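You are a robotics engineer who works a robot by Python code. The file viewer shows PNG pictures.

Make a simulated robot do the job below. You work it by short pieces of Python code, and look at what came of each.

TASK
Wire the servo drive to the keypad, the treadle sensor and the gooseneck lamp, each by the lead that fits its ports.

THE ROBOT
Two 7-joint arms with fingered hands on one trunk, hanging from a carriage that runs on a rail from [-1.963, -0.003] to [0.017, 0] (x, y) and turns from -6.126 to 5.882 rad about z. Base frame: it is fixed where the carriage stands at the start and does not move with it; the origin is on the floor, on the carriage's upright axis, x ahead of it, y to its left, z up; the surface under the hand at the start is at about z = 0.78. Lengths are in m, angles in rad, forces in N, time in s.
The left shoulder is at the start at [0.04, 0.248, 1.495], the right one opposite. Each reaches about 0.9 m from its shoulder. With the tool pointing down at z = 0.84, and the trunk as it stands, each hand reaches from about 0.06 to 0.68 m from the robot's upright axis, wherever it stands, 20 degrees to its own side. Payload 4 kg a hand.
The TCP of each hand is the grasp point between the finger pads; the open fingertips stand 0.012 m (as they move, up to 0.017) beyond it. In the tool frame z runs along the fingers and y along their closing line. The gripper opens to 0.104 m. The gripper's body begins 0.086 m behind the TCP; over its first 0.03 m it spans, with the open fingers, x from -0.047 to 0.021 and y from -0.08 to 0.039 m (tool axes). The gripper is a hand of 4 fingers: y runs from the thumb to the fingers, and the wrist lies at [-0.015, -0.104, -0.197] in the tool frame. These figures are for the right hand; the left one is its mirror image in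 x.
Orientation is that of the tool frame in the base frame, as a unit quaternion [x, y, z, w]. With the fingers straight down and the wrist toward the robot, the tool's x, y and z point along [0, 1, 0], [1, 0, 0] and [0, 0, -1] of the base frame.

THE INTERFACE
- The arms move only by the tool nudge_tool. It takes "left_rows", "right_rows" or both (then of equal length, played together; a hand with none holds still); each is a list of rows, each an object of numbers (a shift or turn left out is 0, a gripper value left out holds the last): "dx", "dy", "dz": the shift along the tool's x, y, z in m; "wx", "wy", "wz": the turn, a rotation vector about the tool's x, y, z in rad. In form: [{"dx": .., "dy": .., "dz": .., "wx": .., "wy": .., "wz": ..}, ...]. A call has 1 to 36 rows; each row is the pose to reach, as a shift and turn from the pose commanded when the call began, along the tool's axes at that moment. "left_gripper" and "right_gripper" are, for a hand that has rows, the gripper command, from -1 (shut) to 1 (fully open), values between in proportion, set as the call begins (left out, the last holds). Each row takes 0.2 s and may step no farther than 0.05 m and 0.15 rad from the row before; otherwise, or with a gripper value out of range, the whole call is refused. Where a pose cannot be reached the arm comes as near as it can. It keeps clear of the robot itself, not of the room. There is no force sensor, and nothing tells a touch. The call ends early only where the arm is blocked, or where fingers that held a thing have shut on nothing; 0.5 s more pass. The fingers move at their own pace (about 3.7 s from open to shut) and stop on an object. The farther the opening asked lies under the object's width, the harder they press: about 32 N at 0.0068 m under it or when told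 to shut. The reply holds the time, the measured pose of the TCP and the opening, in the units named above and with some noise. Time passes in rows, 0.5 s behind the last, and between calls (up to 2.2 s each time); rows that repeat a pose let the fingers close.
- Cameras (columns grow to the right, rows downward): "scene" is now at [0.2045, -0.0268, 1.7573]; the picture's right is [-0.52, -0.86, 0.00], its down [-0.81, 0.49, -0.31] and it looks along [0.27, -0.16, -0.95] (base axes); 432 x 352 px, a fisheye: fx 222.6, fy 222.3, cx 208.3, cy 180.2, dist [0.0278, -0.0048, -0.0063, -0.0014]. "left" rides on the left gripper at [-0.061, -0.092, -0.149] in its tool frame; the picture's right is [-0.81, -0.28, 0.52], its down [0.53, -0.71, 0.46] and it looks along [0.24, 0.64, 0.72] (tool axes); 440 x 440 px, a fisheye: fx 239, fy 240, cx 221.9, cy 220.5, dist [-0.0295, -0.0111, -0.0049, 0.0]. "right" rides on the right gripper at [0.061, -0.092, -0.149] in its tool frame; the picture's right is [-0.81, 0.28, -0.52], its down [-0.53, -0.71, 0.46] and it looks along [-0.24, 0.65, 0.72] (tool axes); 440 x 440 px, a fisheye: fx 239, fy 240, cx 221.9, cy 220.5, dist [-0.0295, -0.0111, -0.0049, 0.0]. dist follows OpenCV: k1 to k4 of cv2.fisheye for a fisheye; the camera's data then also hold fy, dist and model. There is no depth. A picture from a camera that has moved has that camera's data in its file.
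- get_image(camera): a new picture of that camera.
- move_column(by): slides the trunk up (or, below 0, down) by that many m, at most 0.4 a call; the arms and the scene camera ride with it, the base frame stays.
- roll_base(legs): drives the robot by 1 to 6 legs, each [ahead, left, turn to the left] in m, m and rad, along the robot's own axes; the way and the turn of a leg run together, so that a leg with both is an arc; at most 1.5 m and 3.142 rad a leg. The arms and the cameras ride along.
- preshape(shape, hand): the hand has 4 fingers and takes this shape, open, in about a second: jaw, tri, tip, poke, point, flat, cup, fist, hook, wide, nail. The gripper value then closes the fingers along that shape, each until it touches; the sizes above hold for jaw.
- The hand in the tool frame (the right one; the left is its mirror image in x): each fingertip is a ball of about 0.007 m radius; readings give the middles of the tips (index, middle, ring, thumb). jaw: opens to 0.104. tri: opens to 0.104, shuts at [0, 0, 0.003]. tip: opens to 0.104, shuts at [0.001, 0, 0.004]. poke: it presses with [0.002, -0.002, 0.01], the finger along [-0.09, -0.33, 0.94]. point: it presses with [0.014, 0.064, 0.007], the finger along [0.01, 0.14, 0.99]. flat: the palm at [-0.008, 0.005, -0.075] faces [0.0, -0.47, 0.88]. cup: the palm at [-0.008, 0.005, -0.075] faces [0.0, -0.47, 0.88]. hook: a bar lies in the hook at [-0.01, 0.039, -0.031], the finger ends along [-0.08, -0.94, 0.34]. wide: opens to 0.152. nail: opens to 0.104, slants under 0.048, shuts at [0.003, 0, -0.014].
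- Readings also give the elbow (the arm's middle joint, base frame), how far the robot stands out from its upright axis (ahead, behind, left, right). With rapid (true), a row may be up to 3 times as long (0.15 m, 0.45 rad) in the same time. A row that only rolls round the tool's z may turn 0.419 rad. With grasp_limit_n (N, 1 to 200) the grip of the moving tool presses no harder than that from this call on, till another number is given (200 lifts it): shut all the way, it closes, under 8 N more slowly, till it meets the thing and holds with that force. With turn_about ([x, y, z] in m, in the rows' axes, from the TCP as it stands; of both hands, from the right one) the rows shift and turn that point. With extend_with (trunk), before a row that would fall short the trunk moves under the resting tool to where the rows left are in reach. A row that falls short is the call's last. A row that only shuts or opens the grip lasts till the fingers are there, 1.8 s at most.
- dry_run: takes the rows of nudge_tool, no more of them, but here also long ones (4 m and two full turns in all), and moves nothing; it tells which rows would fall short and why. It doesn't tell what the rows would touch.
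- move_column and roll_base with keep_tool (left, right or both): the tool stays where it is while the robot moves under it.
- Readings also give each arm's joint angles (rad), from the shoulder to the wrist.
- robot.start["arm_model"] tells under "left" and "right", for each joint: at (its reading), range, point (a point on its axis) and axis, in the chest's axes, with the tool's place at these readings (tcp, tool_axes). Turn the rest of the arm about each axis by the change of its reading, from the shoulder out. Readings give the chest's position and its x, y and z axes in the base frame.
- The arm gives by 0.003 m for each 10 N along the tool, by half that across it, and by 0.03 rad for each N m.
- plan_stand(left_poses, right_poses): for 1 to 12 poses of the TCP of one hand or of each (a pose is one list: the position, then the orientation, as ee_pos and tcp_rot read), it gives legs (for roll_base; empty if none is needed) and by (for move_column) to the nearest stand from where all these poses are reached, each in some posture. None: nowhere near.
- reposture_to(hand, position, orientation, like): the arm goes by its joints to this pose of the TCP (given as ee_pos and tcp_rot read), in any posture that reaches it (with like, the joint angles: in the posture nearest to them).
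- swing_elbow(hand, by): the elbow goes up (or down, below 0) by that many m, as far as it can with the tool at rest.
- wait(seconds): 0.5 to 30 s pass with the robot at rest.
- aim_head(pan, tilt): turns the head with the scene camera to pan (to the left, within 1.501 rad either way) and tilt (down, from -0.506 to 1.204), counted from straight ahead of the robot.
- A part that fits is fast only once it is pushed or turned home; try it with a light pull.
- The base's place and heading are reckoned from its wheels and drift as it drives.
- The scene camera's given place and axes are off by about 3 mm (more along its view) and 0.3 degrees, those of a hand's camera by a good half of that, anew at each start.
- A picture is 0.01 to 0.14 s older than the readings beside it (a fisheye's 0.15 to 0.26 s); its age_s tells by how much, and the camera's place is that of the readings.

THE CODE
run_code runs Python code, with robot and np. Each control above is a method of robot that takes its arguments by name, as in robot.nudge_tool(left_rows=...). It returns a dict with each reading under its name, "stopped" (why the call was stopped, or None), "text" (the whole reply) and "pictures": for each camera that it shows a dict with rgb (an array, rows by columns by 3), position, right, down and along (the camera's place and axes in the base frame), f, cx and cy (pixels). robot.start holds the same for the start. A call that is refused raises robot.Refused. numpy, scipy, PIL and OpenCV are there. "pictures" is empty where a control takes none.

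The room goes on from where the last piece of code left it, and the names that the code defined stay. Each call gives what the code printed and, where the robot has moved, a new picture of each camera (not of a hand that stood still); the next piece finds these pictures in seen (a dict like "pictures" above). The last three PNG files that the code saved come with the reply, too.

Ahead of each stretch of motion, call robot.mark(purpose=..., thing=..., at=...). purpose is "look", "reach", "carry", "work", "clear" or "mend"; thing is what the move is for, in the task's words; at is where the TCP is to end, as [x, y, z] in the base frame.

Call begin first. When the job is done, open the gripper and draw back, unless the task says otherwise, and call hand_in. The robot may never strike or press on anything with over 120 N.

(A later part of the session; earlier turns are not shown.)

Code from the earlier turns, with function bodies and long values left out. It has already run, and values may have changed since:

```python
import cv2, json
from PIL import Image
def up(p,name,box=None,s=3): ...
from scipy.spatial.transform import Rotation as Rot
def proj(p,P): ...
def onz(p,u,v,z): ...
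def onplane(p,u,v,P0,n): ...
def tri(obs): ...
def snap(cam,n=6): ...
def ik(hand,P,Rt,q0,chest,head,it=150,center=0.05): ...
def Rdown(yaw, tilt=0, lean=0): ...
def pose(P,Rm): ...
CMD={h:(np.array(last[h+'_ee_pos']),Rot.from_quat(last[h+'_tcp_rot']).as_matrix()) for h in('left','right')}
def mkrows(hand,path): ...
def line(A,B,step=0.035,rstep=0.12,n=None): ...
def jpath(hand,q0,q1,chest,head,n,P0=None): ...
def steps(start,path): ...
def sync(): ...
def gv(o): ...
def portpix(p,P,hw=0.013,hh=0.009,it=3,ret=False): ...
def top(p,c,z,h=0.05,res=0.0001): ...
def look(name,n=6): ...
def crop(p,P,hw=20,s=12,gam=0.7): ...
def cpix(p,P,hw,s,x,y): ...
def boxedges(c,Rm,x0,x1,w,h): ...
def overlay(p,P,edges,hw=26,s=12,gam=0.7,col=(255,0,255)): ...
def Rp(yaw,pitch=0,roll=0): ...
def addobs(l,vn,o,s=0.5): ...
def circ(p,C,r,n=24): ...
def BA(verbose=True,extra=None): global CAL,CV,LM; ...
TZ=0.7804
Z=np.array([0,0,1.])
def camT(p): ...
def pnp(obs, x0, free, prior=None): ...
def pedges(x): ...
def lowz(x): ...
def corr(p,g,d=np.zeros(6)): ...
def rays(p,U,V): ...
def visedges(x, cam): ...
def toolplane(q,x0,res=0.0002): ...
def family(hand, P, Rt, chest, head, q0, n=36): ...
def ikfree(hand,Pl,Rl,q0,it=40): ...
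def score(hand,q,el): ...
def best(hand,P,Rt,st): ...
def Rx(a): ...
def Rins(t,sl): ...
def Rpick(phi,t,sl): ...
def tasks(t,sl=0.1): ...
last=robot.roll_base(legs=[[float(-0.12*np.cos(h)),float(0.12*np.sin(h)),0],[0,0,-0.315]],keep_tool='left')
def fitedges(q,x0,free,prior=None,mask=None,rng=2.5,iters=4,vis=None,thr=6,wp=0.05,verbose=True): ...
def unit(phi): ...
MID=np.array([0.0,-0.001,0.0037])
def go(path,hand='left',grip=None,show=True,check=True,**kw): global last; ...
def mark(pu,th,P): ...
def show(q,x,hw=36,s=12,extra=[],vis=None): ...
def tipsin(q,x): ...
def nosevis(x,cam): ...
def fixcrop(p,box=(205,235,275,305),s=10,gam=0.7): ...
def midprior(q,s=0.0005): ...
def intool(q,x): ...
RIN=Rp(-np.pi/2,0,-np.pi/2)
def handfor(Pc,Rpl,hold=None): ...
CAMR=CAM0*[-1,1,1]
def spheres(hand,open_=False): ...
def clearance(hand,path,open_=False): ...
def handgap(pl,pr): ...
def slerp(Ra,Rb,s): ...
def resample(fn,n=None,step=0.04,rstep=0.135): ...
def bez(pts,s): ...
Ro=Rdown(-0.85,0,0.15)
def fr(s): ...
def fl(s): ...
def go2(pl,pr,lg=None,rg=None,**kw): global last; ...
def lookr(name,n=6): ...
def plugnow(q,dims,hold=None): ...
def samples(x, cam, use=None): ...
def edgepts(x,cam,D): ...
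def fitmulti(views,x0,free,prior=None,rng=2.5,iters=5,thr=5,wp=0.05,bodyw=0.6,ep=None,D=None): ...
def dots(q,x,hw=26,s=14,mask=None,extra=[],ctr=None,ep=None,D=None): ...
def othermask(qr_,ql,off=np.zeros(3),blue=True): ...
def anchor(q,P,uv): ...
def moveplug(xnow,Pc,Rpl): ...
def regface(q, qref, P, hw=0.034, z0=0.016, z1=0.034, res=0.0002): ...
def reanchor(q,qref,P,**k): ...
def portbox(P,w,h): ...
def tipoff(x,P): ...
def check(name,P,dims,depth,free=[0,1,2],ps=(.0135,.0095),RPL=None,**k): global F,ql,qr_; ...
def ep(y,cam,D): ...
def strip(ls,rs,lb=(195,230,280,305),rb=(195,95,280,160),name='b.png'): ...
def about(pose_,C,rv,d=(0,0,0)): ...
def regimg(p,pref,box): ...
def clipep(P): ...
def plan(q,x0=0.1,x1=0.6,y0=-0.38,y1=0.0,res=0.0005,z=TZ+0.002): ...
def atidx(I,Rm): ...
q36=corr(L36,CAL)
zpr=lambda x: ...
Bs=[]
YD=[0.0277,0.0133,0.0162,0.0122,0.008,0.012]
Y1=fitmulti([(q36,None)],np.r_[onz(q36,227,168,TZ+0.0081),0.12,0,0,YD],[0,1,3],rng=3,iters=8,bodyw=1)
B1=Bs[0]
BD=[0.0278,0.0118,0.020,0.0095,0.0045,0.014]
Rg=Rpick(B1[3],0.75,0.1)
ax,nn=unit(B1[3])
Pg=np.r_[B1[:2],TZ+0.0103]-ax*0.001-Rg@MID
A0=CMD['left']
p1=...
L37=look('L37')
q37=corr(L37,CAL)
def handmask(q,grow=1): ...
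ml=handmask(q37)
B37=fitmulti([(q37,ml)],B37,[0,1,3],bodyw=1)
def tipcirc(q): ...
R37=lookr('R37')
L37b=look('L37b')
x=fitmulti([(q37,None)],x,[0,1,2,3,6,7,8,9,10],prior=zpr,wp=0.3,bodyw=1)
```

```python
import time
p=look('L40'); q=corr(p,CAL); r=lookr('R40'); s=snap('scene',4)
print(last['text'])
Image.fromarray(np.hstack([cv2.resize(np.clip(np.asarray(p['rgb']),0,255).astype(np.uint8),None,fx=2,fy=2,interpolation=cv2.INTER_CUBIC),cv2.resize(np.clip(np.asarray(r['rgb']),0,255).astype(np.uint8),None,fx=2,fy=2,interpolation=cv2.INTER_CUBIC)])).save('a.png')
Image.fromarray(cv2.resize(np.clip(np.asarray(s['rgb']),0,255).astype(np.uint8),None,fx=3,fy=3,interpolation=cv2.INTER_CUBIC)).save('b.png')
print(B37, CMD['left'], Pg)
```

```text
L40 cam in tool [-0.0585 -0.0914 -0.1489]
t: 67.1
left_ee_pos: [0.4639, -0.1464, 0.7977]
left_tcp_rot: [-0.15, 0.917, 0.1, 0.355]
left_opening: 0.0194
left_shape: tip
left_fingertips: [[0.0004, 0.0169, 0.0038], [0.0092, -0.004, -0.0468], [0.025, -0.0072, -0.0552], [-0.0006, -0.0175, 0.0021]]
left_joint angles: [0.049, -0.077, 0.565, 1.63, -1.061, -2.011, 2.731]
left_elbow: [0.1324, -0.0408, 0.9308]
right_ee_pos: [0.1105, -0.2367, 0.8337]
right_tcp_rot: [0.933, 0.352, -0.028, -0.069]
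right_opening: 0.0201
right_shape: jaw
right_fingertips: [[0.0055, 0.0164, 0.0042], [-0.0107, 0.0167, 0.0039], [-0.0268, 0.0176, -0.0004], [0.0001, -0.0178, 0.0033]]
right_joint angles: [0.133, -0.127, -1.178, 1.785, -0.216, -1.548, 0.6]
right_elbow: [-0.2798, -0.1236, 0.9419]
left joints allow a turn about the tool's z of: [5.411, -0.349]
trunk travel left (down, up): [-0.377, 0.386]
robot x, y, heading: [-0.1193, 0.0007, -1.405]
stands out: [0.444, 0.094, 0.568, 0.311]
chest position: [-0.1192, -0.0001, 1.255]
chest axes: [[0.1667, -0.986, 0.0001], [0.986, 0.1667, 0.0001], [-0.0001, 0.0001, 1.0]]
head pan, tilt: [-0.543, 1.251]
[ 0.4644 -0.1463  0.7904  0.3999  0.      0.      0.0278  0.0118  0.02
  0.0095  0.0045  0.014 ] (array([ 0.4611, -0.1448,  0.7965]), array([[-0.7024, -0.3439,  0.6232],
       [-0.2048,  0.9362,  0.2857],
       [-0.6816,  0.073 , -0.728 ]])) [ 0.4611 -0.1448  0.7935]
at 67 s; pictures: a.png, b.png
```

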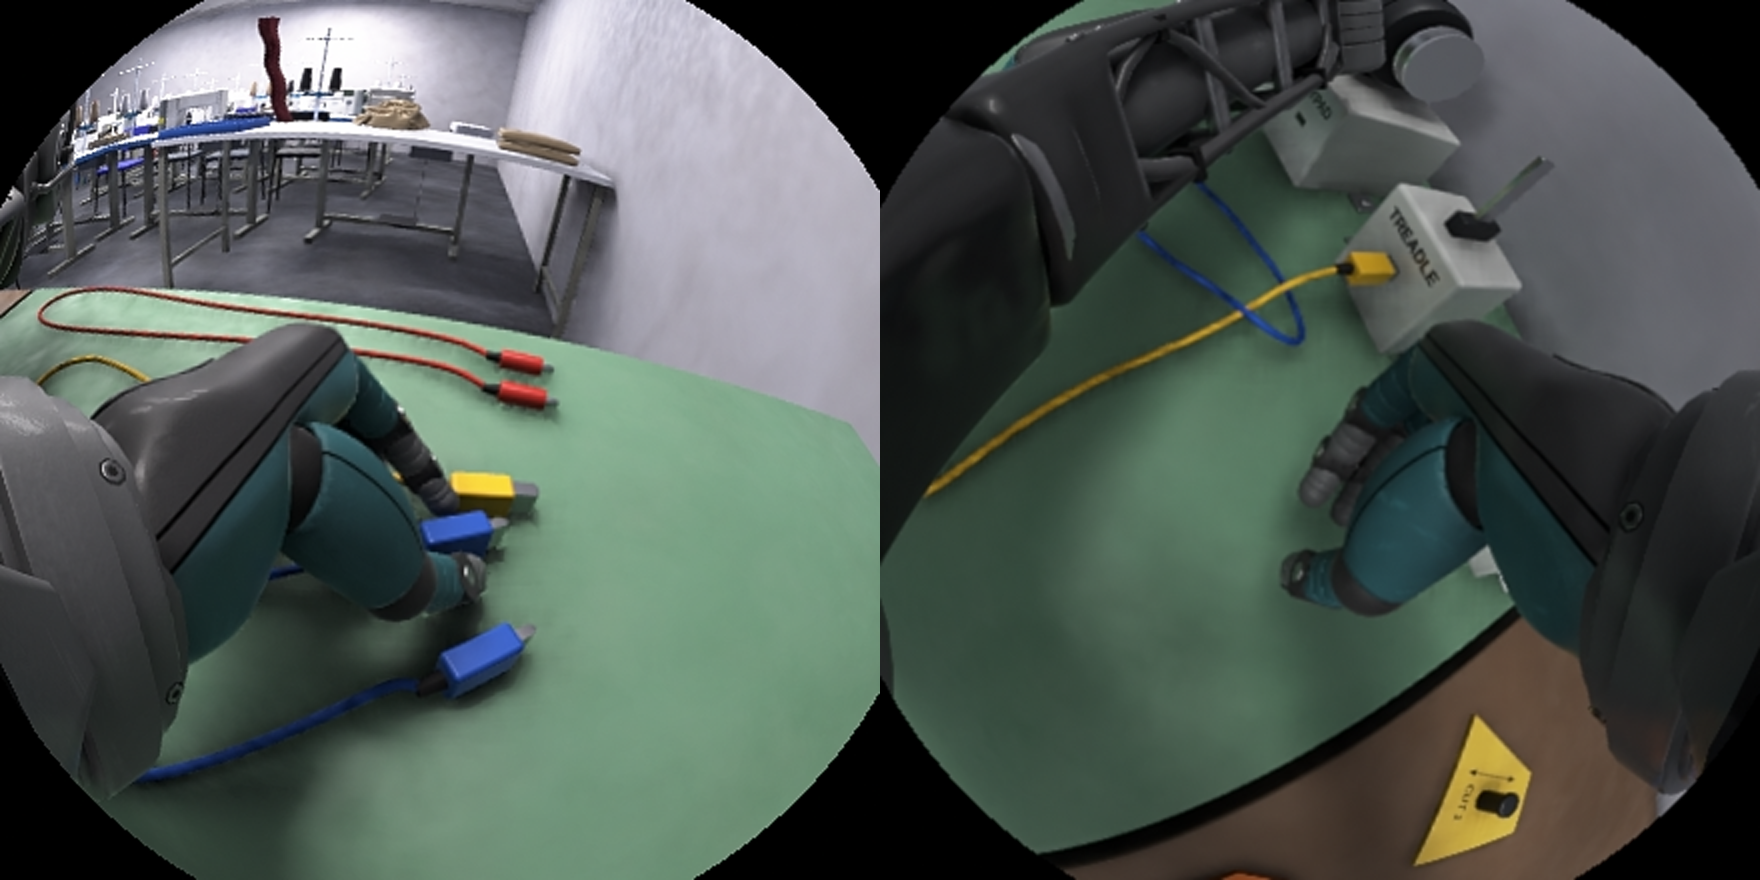

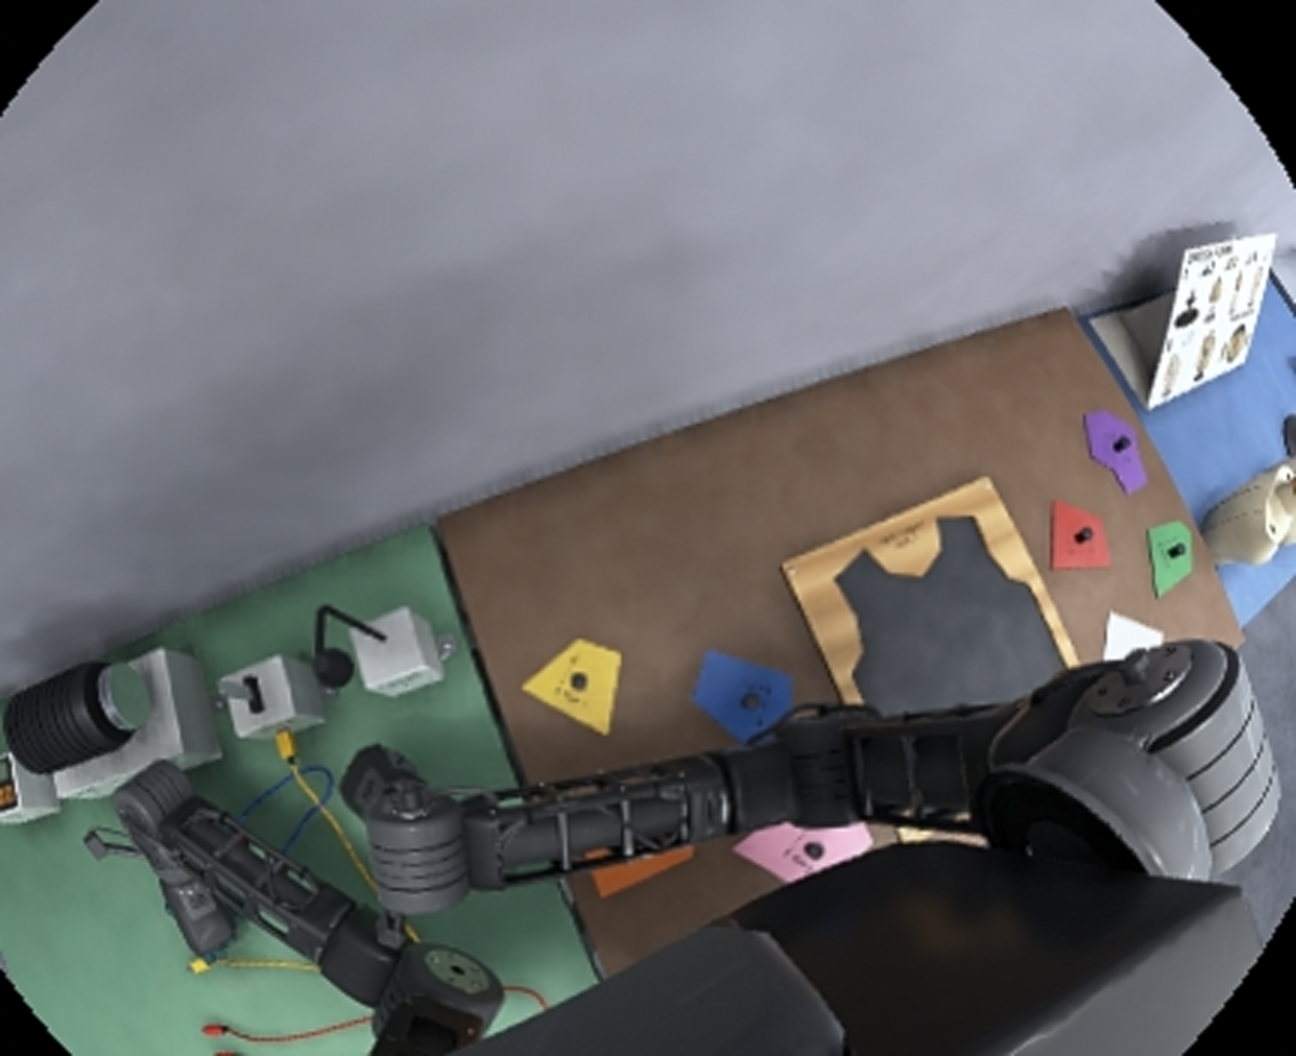

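```python
ax,nn=unit(0.36)
Pg2=Pg-nn*0.005-ax*0.001
print(clearance('left',[(Pg2,Rg)]))
print(robot.dry_run(left_rows=mkrows('left',[(Pg2,Rg)]))['text'])
```

```text
{'treadle': 0.045, 'drive': 0.01, 'motor': 0.013, 'table': 0.003}
every row is in reach
left fingertips at the last pose, as now bent (base frame): [[0.46, -0.134, 0.793], [0.429, -0.17, 0.822], [0.414, -0.178, 0.817], [0.471, -0.167, 0.791]]
at 67 s; pictures: scene
```

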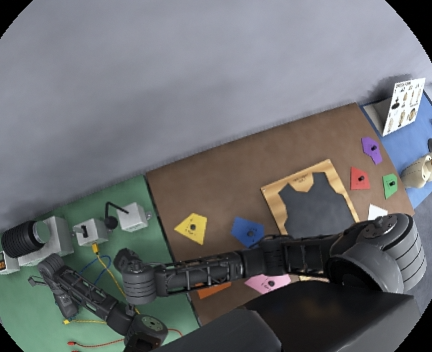

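```python
mark('reach','keypad lead (blue), first plug',Pg2)
go([(Pg2,Rg)])
go([(Pg2,Rg)]*3,grip=-1,grasp_limit_n=8)
p=look('L41'); q=corr(p,CAL)
x=B37.copy(); x[:2]+=(-nn*0.005)[:2]; x[3]=0.33
B41=fitmulti([(q,handmask(q))],x,[0,1,3],rng=3.5)
B41=fitmulti([(q,handmask(q))],B41,[0,1,2,3,4,5],prior=zpr,wp=0.3)
print(tipsin(q,B41))
Image.fromarray(np.hstack([dots(q,B41,hw=32,s=12,mask=handmask(q),extra=tipcirc(q)),crop(q,B41[:3],32,12)])).save('a.png')
```

```text
t 67.7 stopped None pos [ 0.4643 -0.152   0.7945] err mm [ 2.4 -2.2  1. ] rot err [0.     0.0007 0.0013] open 0.0198 
 q [0.063, -0.072, 0.565, 1.606, -1.061, -2.005, 2.742] elbow [0.1313, -0.0449, 0.932] chest [-0.1192, -0.0002, 1.255] tips [0.0004, 0.0169, 0.0038] [-0.0006, -0.0175, 0.0021]
t 69.4 stopped None pos [ 0.4632 -0.152   0.7945] err mm [ 1.3 -2.2  1. ] rot err [0.0021 0.0038 0.0001] open 0.0087 
 q [0.063, -0.073, 0.565, 1.607, -1.059, -2.005, 2.742] elbow [0.1313, -0.0449, 0.932] chest [-0.1193, 0.0, 1.2549] tips [-0.0011, 0.0104, 0.0042] [0.0, -0.0122, 0.0026]
L41 cam in tool [-0.0599 -0.0923 -0.1477]
n [62] cost 34.3 [ 0.4668 -0.152   0.7904  0.3387  0.      0.      0.0278  0.0118  0.02
  0.0095  0.0045  0.014 ] sd [0.0001 0.0001 0.0064]
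n [62] cost 19.6 [ 0.4659 -0.153   0.7919  0.3995  0.0899  0.0473  0.0278  0.0118  0.02
  0.0095  0.0045  0.014 ] sd [0.0001 0.0002 0.0002 0.0089 0.0089 0.0121]
[[  2.0448  12.1493  -0.4209]
 [ -0.7102 -10.3612  -0.8833]]
at 69 s; pictures: scene, left, a.png
```

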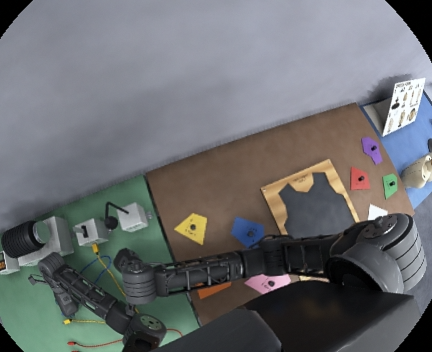

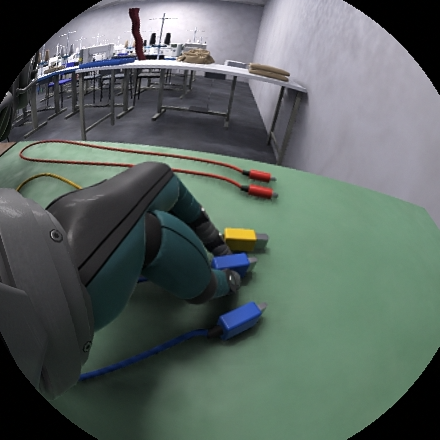

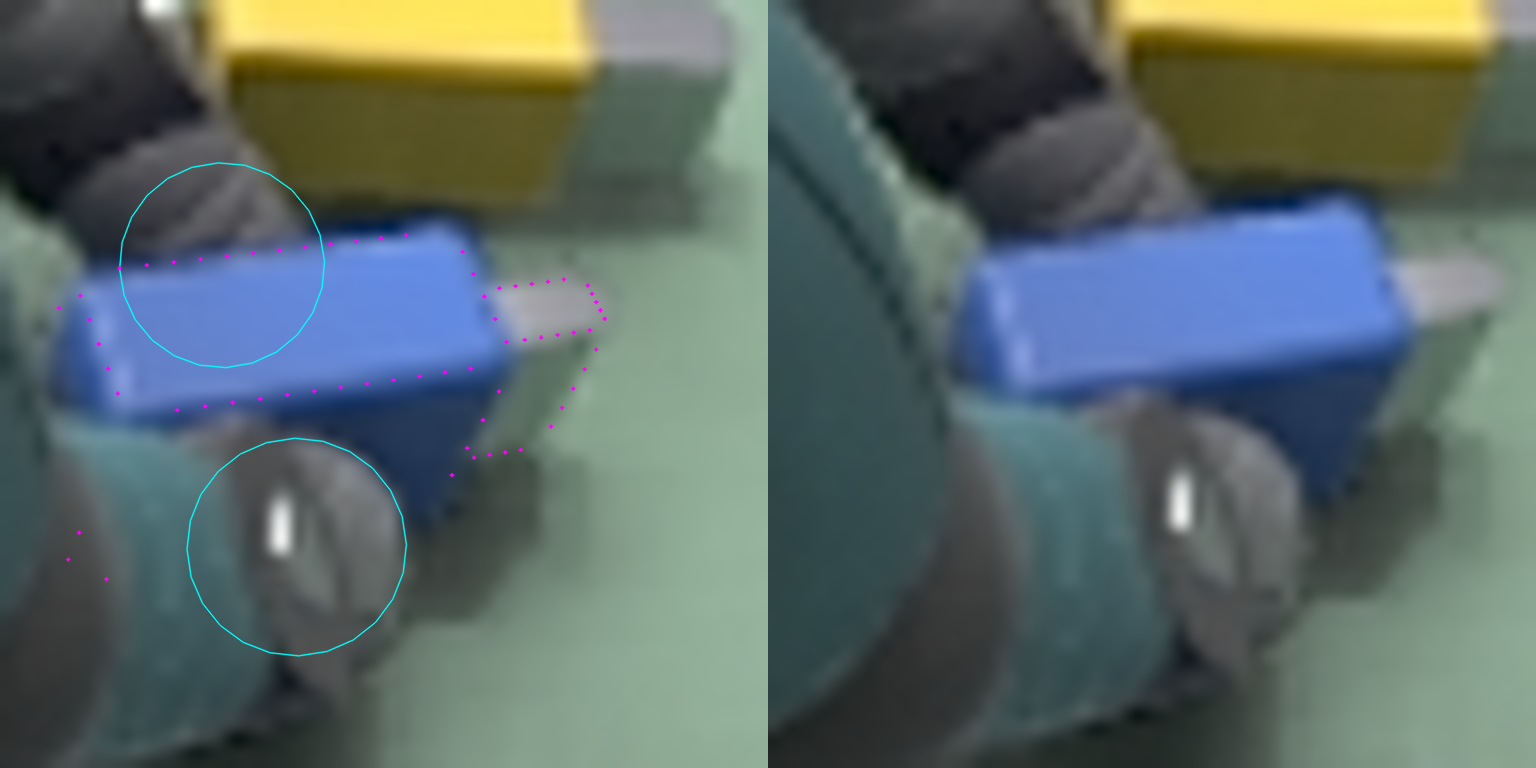

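```python
HOLD=intool(q,B41)
print(HOLD)
RPL=Rp(-np.pi/2,0,-np.pi/2)
dK=np.array([0.393,-0.355,0.8248])
for d in (-0.0095,0.005,0.06):
    H=handfor(dK+[0,BD[0]/2+BD[3]+d,0],RPL); print(d,H[0],clearance('left',[H]),best('left',*H,(-0.119,-1.405,1.255)))
print(H[1])
print(MID, RIN)
print([j['range'] for j in robot.start['arm_model']['left']['joints']] if 'joints' in robot.start['arm_model']['left'] else robot.start['arm_model']['left'])
```

```text
(array([-0.0006, -0.0018,  0.0025]), array([[-0.6634,  0.0477, -0.7467],
       [ 0.0367,  0.9988,  0.0312],
       [ 0.7473, -0.0067, -0.6644]]))
-0.0095 [ 0.3942 -0.3389  0.823 ] {'drive': 0.005, 'motor': 0.036, 'table': 0.0} (np.float64(0.7037731855663626), array([-0.4265,  0.6841,  0.3734,  1.5191,  1.7402, -1.136 ,  1.569 ]), array([0.331 , 0.1108, 1.0208]))
0.005 [ 0.3942 -0.3244  0.823 ] {'drive': 0.02, 'motor': 0.049, 'table': 0.0} (np.float64(0.677107846835376), array([-0.4748,  0.6782,  0.4031,  1.5414,  1.7558, -1.1382,  1.5528]), array([0.3282, 0.1224, 1.0242]))
0.06 [ 0.3942 -0.2694  0.823 ] {'table': 0.0} (np.float64(0.6048652275311112), array([-0.525 ,  0.4831,  0.6149,  1.608 ,  1.6223, -1.3293,  1.5068]), array([0.2772, 0.1456, 1.001 ]))
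[[-0.7467  0.0312 -0.6644]
 [ 0.6634 -0.0367 -0.7473]
 [-0.0477 -0.9988  0.0067]]
[ 0.     -0.001   0.0037] [[ 0.  0.  1.]
 [-1.  0.  0.]
 [ 0. -1.  0.]]
{'at': [0.11833, 0.71524, 0.25569, 1.94953, 0.74473, -1.49243, 0.06528], 'range': [[-1.15192, 2.96706], [-0.40143, 2.56563], [-2.56563, 2.56563], [0.03491, 2.51327], [-2.86234, 2.86234], [-2.00713, 2.00713], [-3.00197, 3.00197]], 'point': [[0.04, 0.1765, 0.0], [0.04, 0.2483, 0.0], [0.0487, 0.3121, -0.0729], [0.0978, 0.467, -0.2346], [0.2058, 0.4805, -0.1926], [0.4069, 0.465, -0.0644], [0.44, 0.465, -0.1083]], 'axis': [[0.0, -1.0, 0.0], [0.993, 0.0, 0.118], [-0.0891, -0.6558, 0.7496], [0.326, -0.7304, -0.6003], [-0.8416, 0.0651, -0.5362], [-0.0522, -0.9979, -0.0392], [-0.6018, 0.0001, 0.7987]], 'slides': [False, False, False, False, False, False, False], 'tcp': [0.5114, 0.45, -0.2617], 'tool_axes': [[0.0001, 1.0, -0.0001], [1.0, -0.0001, 0.0], [0.0, -0.0001, -1.0]]}
at 69 s; pictures: none, as the robot has not moved
```

```python
BLUEMASK=False
RPLp=Rot.from_rotvec([0.035,0,0]).as_matrix()@RPL
Hs=handfor(dK+[0,0.062,0.022],RPLp)
P0,R0c=CMD['left']
def sm(s): s=np.clip(s,0,1); return s*s*(3-2*s)
def fn(s):
    P=bez([P0,P0+[0,0.005,0.07],Hs[0]+[0.01,0.07,0.025],Hs[0]],s)
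    u=np.clip((s-0.03)/0.94,0,1)
    return (P,slerp(R0c,Hs[1],0.5*u+0.5*sm(u)))
pl=resample(fn,step=0.02,rstep=0.14)
print(len(pl),clearance('left',pl[1:]))
print(robot.dry_run(left_rows=mkrows('left',pl))['text'])
camr=np.array([0.26,-0.145,1.007]); Po=camr-Ro@CAMR
n=len(pl); Pr0=CMD['right'][0]
pr=[(Pr0+(Po-Pr0)*np.array([sm((k-n*0.5)/(n*0.5)),1,sm((k-n*0.5)/(n*0.2))]),Ro) for k in range(1,n+1)]
print(Po,clearance('right',pr),handgap(pl,pr))
# forearm to right hand distance
qq=np.array(last['left_joint angles']); ch=np.array(last['chest position'])
def segd(a,b,C):
    t=np.clip(((C-a)@(b-a))/((b-a)@(b-a)),0,1); return np.linalg.norm(C-(a+t[:,None]*(b-a)),axis=1)
for (P,Rm),(Q,Rn) in zip(pl,pr):
    qq,e,el,mg=ik('left',P,Rm,qq,ch,-1.405,it=30,center=0.003)
    w=P+Rm@np.array([0.015,-0.104,-0.197]); b=spheres('right'); C=Q+b[:,:3]@Rn.T
    print(P.round(3),qq.round(2),el.round(2),w.round(3),round(float((segd(el,w,C)-b[:,3]).min()-0.05),3))
print(robot.dry_run(left_rows=mkrows('left',pl),right_rows=mkrows('right',pr))['text'])
```

```text
17 {'motor': 0.048, 'table': 0.024}
every row is in reach
left fingertips at the last pose, as now bent (base frame): [[0.394, -0.296, 0.836], [0.425, -0.245, 0.85], [0.419, -0.228, 0.853], [0.393, -0.294, 0.858]]
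[ 0.2596 -0.2367  0.846 ] {'table': 0.042} 0.095
[ 0.46  -0.151  0.812] [ 0.03 -0.12  0.59  1.75 -1.05 -1.97  2.62] [ 0.12 -0.04  0.93] [ 0.36  -0.293  0.951] 0.032
[ 0.458 -0.154  0.824] [ 0.01 -0.16  0.61  1.89 -0.99 -1.93  2.5 ] [ 0.1  -0.03  0.93] [ 0.354 -0.274  0.981] 0.025
[ 0.454 -0.158  0.832] [-0.01 -0.2   0.65  2.   -0.9  -1.89  2.38] [ 0.09 -0.03  0.93] [ 0.352 -0.254  1.006] 0.019
[ 0.45  -0.163  0.839] [-0.02 -0.23  0.69  2.09 -0.8  -1.86  2.27] [ 0.08 -0.03  0.93] [ 0.352 -0.233  1.026] 0.016
[ 0.446 -0.169  0.844] [-0.02 -0.25  0.74  2.16 -0.68 -1.84  2.16] [ 0.08 -0.02  0.93] [ 0.354 -0.213  1.042] 0.016
[ 0.442 -0.175  0.848] [-0.02 -0.26  0.79  2.21 -0.55 -1.84  2.06] [ 0.07 -0.02  0.94] [ 0.36  -0.192  1.055] 0.019
[ 0.438 -0.182  0.851] [-0.01 -0.26  0.86  2.24 -0.41 -1.84  1.97] [ 0.07 -0.03  0.94] [ 0.367 -0.173  1.063] 0.023
[ 0.434 -0.189  0.854] [-0.   -0.26  0.92  2.26 -0.26 -1.86  1.88] [ 0.08 -0.03  0.93] [ 0.378 -0.154  1.067] 0.029
[ 0.429 -0.196  0.856] [ 0.01 -0.24  0.99  2.25 -0.11 -1.89  1.8 ] [ 0.08 -0.03  0.93] [ 0.39  -0.138  1.068] 0.035
[ 0.425 -0.204  0.857] [ 0.02 -0.22  1.05  2.23  0.04 -1.92  1.72] [ 0.09 -0.03  0.93] [ 0.404 -0.124  1.064] 0.039
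[ 0.421 -0.213  0.858] [ 0.03 -0.2   1.1   2.19  0.18 -1.95  1.66] [ 0.1  -0.03  0.93] [ 0.419 -0.112  1.057] 0.04
[ 0.416 -0.222  0.858] [ 0.04 -0.17  1.14  2.13  0.32 -1.97  1.61] [ 0.11 -0.03  0.93] [ 0.435 -0.104  1.047] 0.04
[ 0.412 -0.232  0.858] [ 0.03 -0.13  1.15  2.06  0.46 -1.99  1.58] [ 0.12 -0.02  0.93] [ 0.452 -0.099  1.033] 0.043
[ 0.407 -0.244  0.857] [ 0.01 -0.08  1.14  1.97  0.62 -1.99  1.55] [ 0.14 -0.01  0.93] [ 0.469 -0.099  1.015] 0.048
[ 0.402 -0.256  0.855] [ 0.01 -0.03  1.13  1.87  0.75 -1.98  1.51] [ 0.15 -0.01  0.93] [ 0.486 -0.104  0.995] 0.05
[ 0.398 -0.272  0.851] [ 0.01  0.02  1.1   1.75  0.85 -1.98  1.46] [ 0.17 -0.01  0.93] [ 0.502 -0.116  0.971] 0.05
[ 0.394 -0.291  0.845] [ 0.03  0.05  1.06  1.66  0.91 -1.95  1.43] [ 0.18 -0.02  0.93] [ 0.511 -0.133  0.952] 0.048
right hand would fall short: row 15, 16, 17 (row 15: joint 2 at its end (1 is at the shoulder); short by 0.012 m and 0.0 rad; no clear posture reaches the last pose from here; it does with the tool turned by [0.349, -0.384, -0.07] rad about the base axes; with extend_with the robot looks for a place from which the rows are in reach)
left fingertips at the last pose, as now bent (base frame): [[0.394, -0.296, 0.836], [0.425, -0.245, 0.85], [0.419, -0.228, 0.853], [0.393, -0.294, 0.858]]
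right fingertips at the last pose, as now bent (base frame): [[0.275, -0.244, 0.84], [0.262, -0.255, 0.84], [0.251, -0.267, 0.844], [0.247, -0.222, 0.846]]
at 69 s; pictures: scene
```

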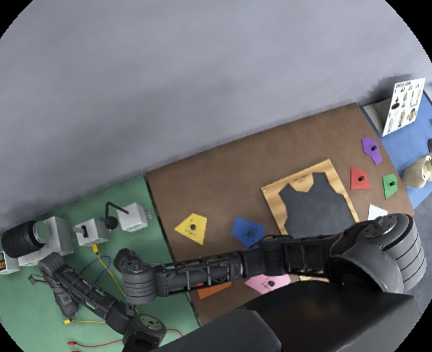

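```python
camr=np.array([0.215,-0.16,1.007]); Po=camr-Ro@CAMR
pr=[(Pr0+(Po-Pr0)*np.array([sm((k-n*0.5)/(n*0.5)),sm((k-n*0.4)/(n*0.3)),sm((k-n*0.4)/(n*0.3))]),Ro) for k in range(1,n+1)]
print(Po,clearance('right',pr),handgap(pl,pr))
t=robot.dry_run(left_rows=mkrows('left',pl),right_rows=mkrows('right',pr))['text']; print(t)
assert 'fall short' not in t
mark('carry','keypad lead (blue), first plug, to the servo drive',Hs[0])
go2(pl,pr,lg=-1,grasp_limit_n=14)
p=look('L42'); q=corr(p,CAL); r=lookr('R42')
print(last['left_fingertips'])
x=plugnow(q,BD); print(x)
Image.fromarray(np.hstack([dots(q,x,hw=32,s=12,mask=handmask(q),extra=tipcirc(q)),dots(r,x,hw=32,s=12)])).save('a.png')
Image.fromarray(np.hstack([overlay(q,dK,portbox(dK,.0155,.006),32,12),overlay(r,dK,portbox(dK,.0155,.006),32,12)])).save('b.png')
```

```text
[ 0.2146 -0.2517  0.846 ] {'head': 0.041, 'treadle': 0.047, 'table': 0.042} 0.136
every row is in reach
left fingertips at the last pose, as now bent (base frame): [[0.394, -0.296, 0.836], [0.425, -0.245, 0.85], [0.419, -0.228, 0.853], [0.393, -0.294, 0.858]]
right fingertips at the last pose, as now bent (base frame): [[0.23, -0.259, 0.84], [0.217, -0.271, 0.84], [0.206, -0.282, 0.844], [0.203, -0.237, 0.846]]
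t 74.4 None [] [-0.1194, 0.0, 1.2549]
left [ 0.3933 -0.2913  0.8454] [-0.9 -0.6  0.4] [-0.0012 -0.0041  0.0044] 0.0065 [-0.269, 0.271, 0.791, 1.658, 1.286, -1.637, 1.581] [0.2269, 0.0753, 0.9519]
right [ 0.2146 -0.2501  0.8471] [-0.   1.6  1.1] [ 0.002  -0.0002  0.0006] 0.0201 [0.803, -0.321, -1.567, 1.368, 0.363, -1.429, 1.112] [-0.1908, -0.2698, 1.0478]
L42 cam in tool [-0.0624 -0.09   -0.15  ]
[[-0.0011, 0.0104, 0.0042], [0.0084, -0.0034, -0.0586], [0.0246, -0.0044, -0.0647], [-0.0023, -0.0114, 0.0018]]
[ 0.3934 -0.2934  0.8458 -1.5683  0.0352 -1.5671  0.0278  0.0118  0.02
  0.0095  0.0045  0.014 ]
at 75 s; pictures: scene, right, left, a.png, b.png
```

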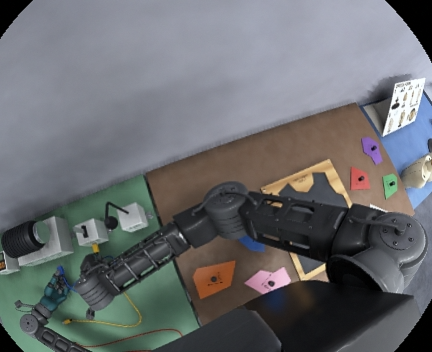

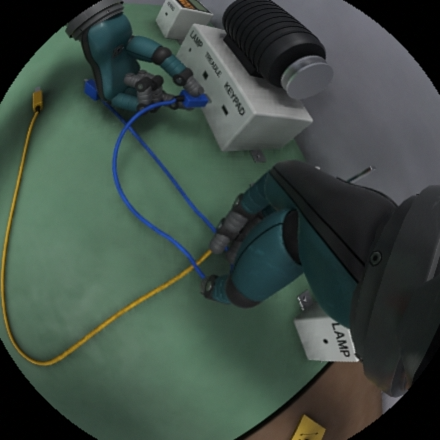

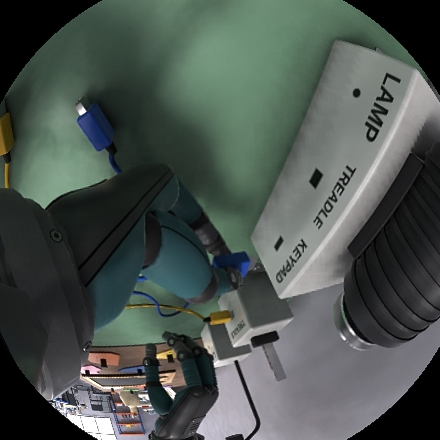

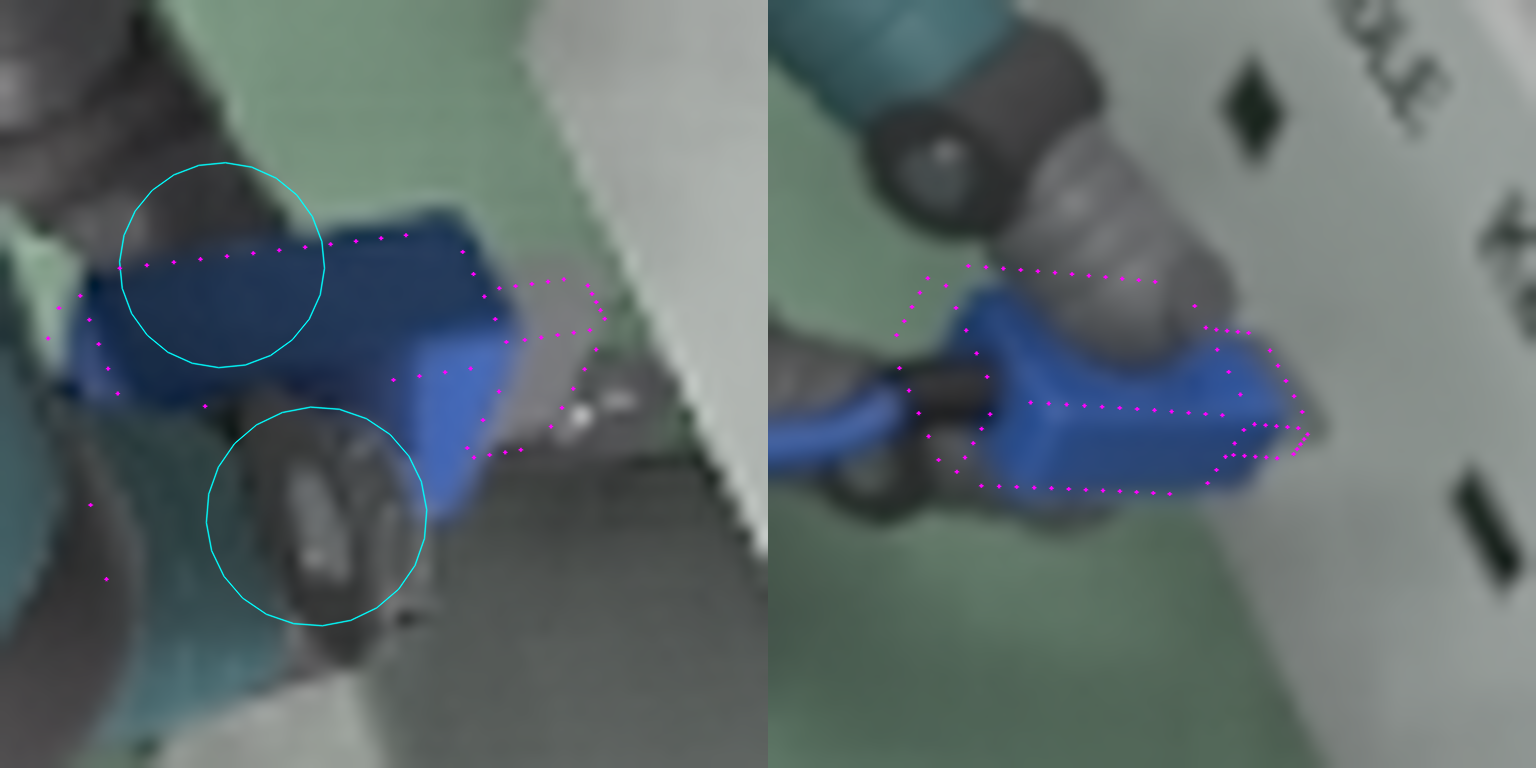

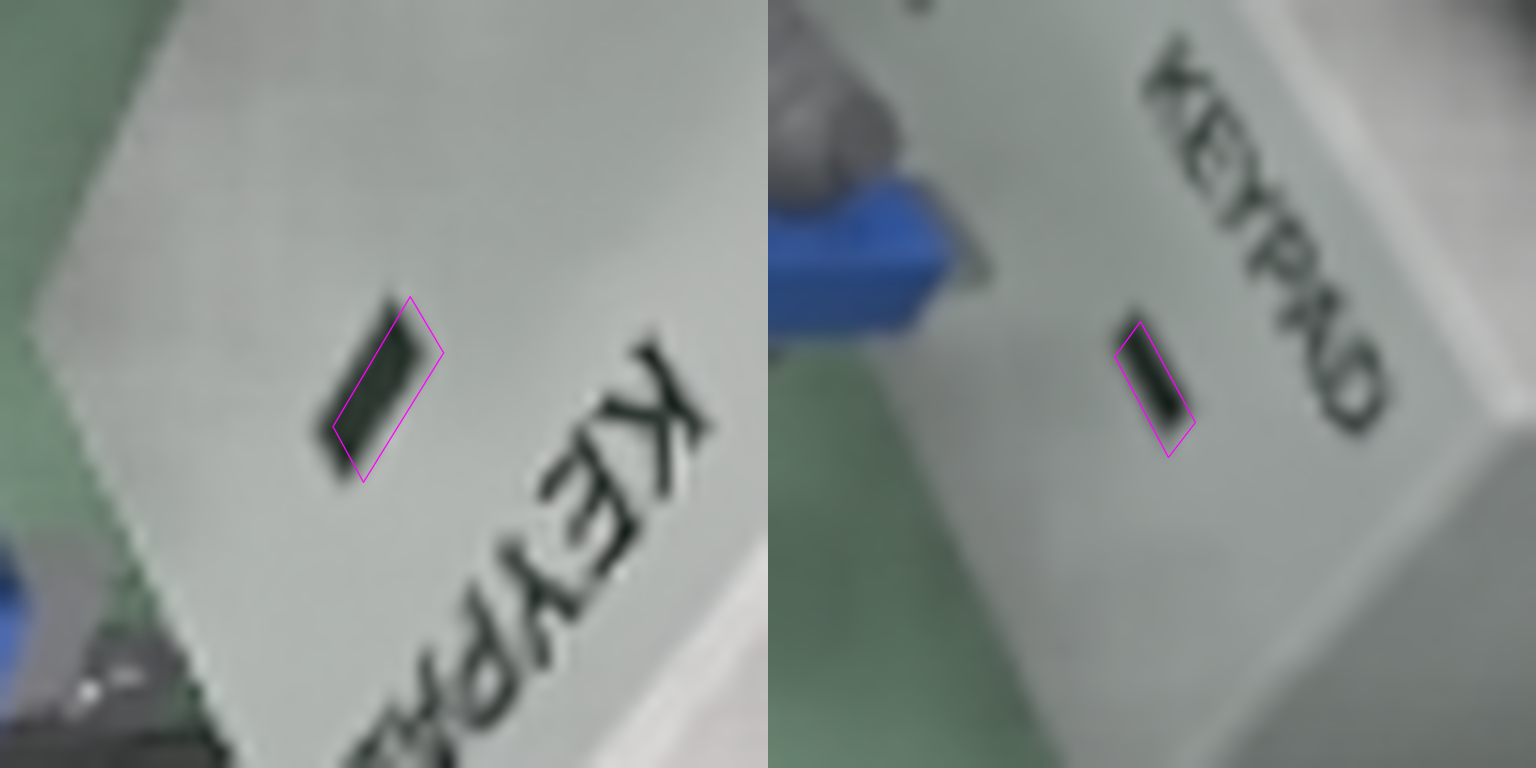

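```python
for nm,P_ in(('dK',dK),('dT',np.array([0.468,-0.355,0.8248])),('dL',np.array([0.543,-0.355,0.8248]))):
    ol=portpix(q,P_); 
    print(nm,'left only',portpix(q,P_,ret=True))
    if nm!='dL':
        orr=portpix(r,P_); X,res=tri([ol,orr]); print(nm,X,res,portpix(r,X,ret=True))
ol=portpix(q,dK); orr=portpix(r,dK); PK,_=tri([ol,orr])
REFL=anchor(q,PK,ol[1:]); REFR=anchor(r,PK,orr[1:])
print('lamp',portpix(r,onplane(r,325,342,[0,-0.3542,0],np.array([0,1.,0])),hw=0.008,hh=0.008,ret=True))
x=plugnow(q,BD); x[:3]+=[0,-0.002,-0.001]
ml=handmask(q); mr=othermask(REFR,q,np.array([0,-0.002,-0.001]),blue=False)
F=fitmulti([(REFL,ml),(REFR,mr)],x,[0,1,2],rng=3.5)
F=fitmulti([(REFL,ml),(REFR,mr)],F,list(range(6)),wp=0.3,iters=7)
print(tipsin(q,F))
Image.fromarray(np.hstack([dots(REFL,F,hw=28,s=14,mask=ml,ctr=F[:3]+[0,-.005,0]),dots(REFR,F,hw=28,s=14,mask=mr,ctr=F[:3])])).save('a.png')
```

```text
dK left only (array([ 0.3911, -0.355 ,  0.8232]), (np.float64(0.0162), np.float64(0.0066)))
dK [ 0.3937 -0.3532  0.8259] [array([0.8, 0.4]), array([-0.6,  0.3])] (array([ 0.3932, -0.3532,  0.8271]), (np.float64(0.0154), np.float64(0.0058000000000000005)))
dT left only (array([ 0.4677, -0.355 ,  0.8237]), (np.float64(0.013800000000000002), np.float64(0.0098)))
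dT [ 0.4686 -0.3537  0.8257] [array([0.7, 0.4]), array([-0.4,  0.2])] (array([ 0.4681, -0.3537,  0.8266]), (np.float64(0.013000000000000001), np.float64(0.0094)))
dL left only (array([ 0.544 , -0.355 ,  0.8241]), (np.float64(0.0074), np.float64(0.007)))
lamp (array([ 0.0806, -0.3542,  0.8268]), (np.float64(0.0066), np.float64(0.0064)))
n [43, 59] cost 78.8 [ 0.3932 -0.2954  0.8449 -1.5683  0.0352 -1.5671  0.0278  0.0118  0.02
  0.0095  0.0045  0.014 ] sd [0.0001 0.0001 0.0001]
n [46, 66] cost 50.1 [ 0.3923 -0.2967  0.8446 -1.4139  0.0713 -1.5939  0.0278  0.0118  0.02
  0.0095  0.0045  0.014 ] sd [0.0001 0.0001 0.0001 0.0083 0.0083 0.0137]
[[ -0.7605  11.125    1.2652]
 [ -3.0674 -10.6753   2.6304]]
at 75 s; pictures: a.png
```

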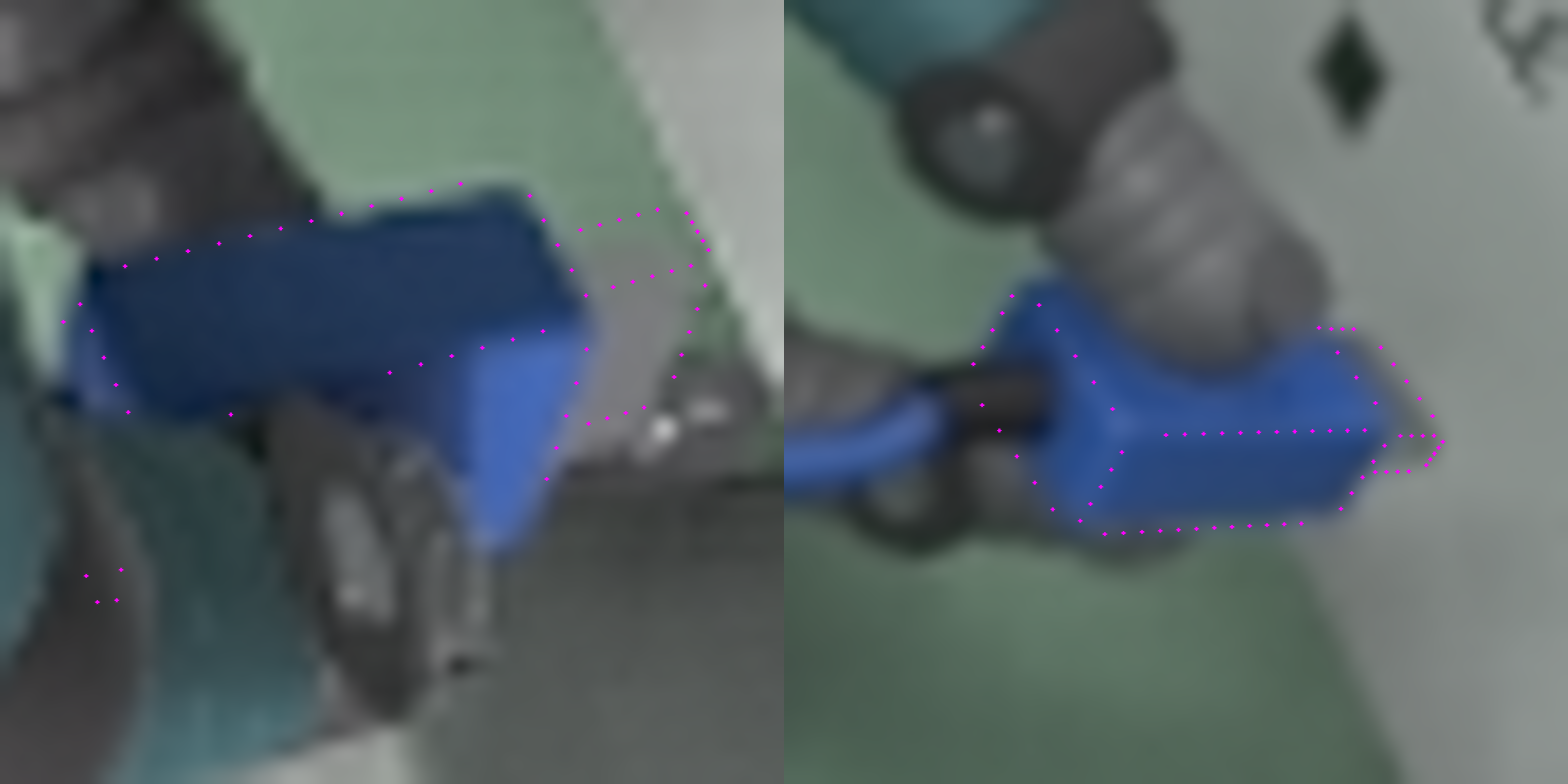

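```python
p=look('L42',12); q=corr(p,CAL); r=lookr('R42',12)
ol=portpix(q,dK); orr=portpix(r,dK); PK,res=tri([ol,orr]); print(PK,res)
REFL=anchor(q,PK,ol[1:]); REFR=anchor(r,PK,orr[1:])
def boost(q,k=2.5):
    q=dict(q); im=np.asarray(q['rgb'],np.float32); L=im.mean(2,keepdims=True); q['rgb']=L+(im-L)*k; return q
ml=handmask(q); 
for yaw,pit in((-1.45,0.04),(-1.5,0.03),(-1.45,0.0)):
    x=F.copy(); x[3]=yaw; x[4]=pit; x[1]+=0.0005; x[2]+=0.0005
    G=fitmulti([(boost(REFL),ml),(REFR,mr)],x,list(range(6)),wp=0.3,iters=7,rng=2)
GL=fitmulti([(boost(REFL),ml)],G,list(range(6)),wp=0.5,iters=7,rng=2)
GR=fitmulti([(REFR,mr)],G,list(range(6)),wp=0.5,iters=7,rng=2)
Image.fromarray(np.hstack([dots(boost(REFL),G,hw=28,s=14,mask=ml,ctr=F[:3]+[0,-.005,0]),dots(REFR,G,hw=28,s=14,mask=mr,ctr=F[:3])])).save('a.png')
Image.fromarray(np.hstack([dots(boost(REFL),GL,hw=28,s=14,mask=ml,ctr=F[:3]+[0,-.005,0]),dots(REFR,GR,hw=28,s=14,mask=mr,ctr=F[:3])])).save('b.png')
```

```text
L42 cam in tool [-0.0624 -0.09   -0.15  ]
[ 0.3937 -0.3532  0.8259] [array([0.8, 0.4]), array([-0.6,  0.3])]
n [56, 64] cost 64.9 [ 0.3924 -0.2966  0.8445 -1.4375  0.0367 -1.5819  0.0278  0.0118  0.02
  0.0095  0.0045  0.014 ] sd [0.0001 0.0001 0.0001 0.0076 0.0073 0.0133]
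n [58, 63] cost 74.4 [ 0.3922 -0.2966  0.8446 -1.4415  0.0247 -1.6062  0.0278  0.0118  0.02
  0.0095  0.0045  0.014 ] sd [0.0001 0.0001 0.0001 0.0076 0.0073 0.0132]
n [58, 63] cost 74.1 [ 0.3922 -0.2966  0.8446 -1.4415  0.0243 -1.6074  0.0278  0.0118  0.02
  0.0095  0.0045  0.014 ] sd [0.0001 0.0001 0.0001 0.0076 0.0073 0.0132]
n [56] cost 17.7 [ 0.3925 -0.2966  0.8448 -1.4013 -0.0192 -1.6224  0.0278  0.0118  0.02
  0.0095  0.0045  0.014 ] sd [0.0009 0.0006 0.0007 0.0168 0.0148 0.0161]
n [63] cost 19.5 [ 0.393  -0.2974  0.8433 -1.4051  0.0527 -1.6347  0.0278  0.0118  0.02
  0.0095  0.0045  0.014 ] sd [0.0011 0.0009 0.001  0.0126 0.0123 0.0209]
at 75 s; pictures: a.png, b.png
```

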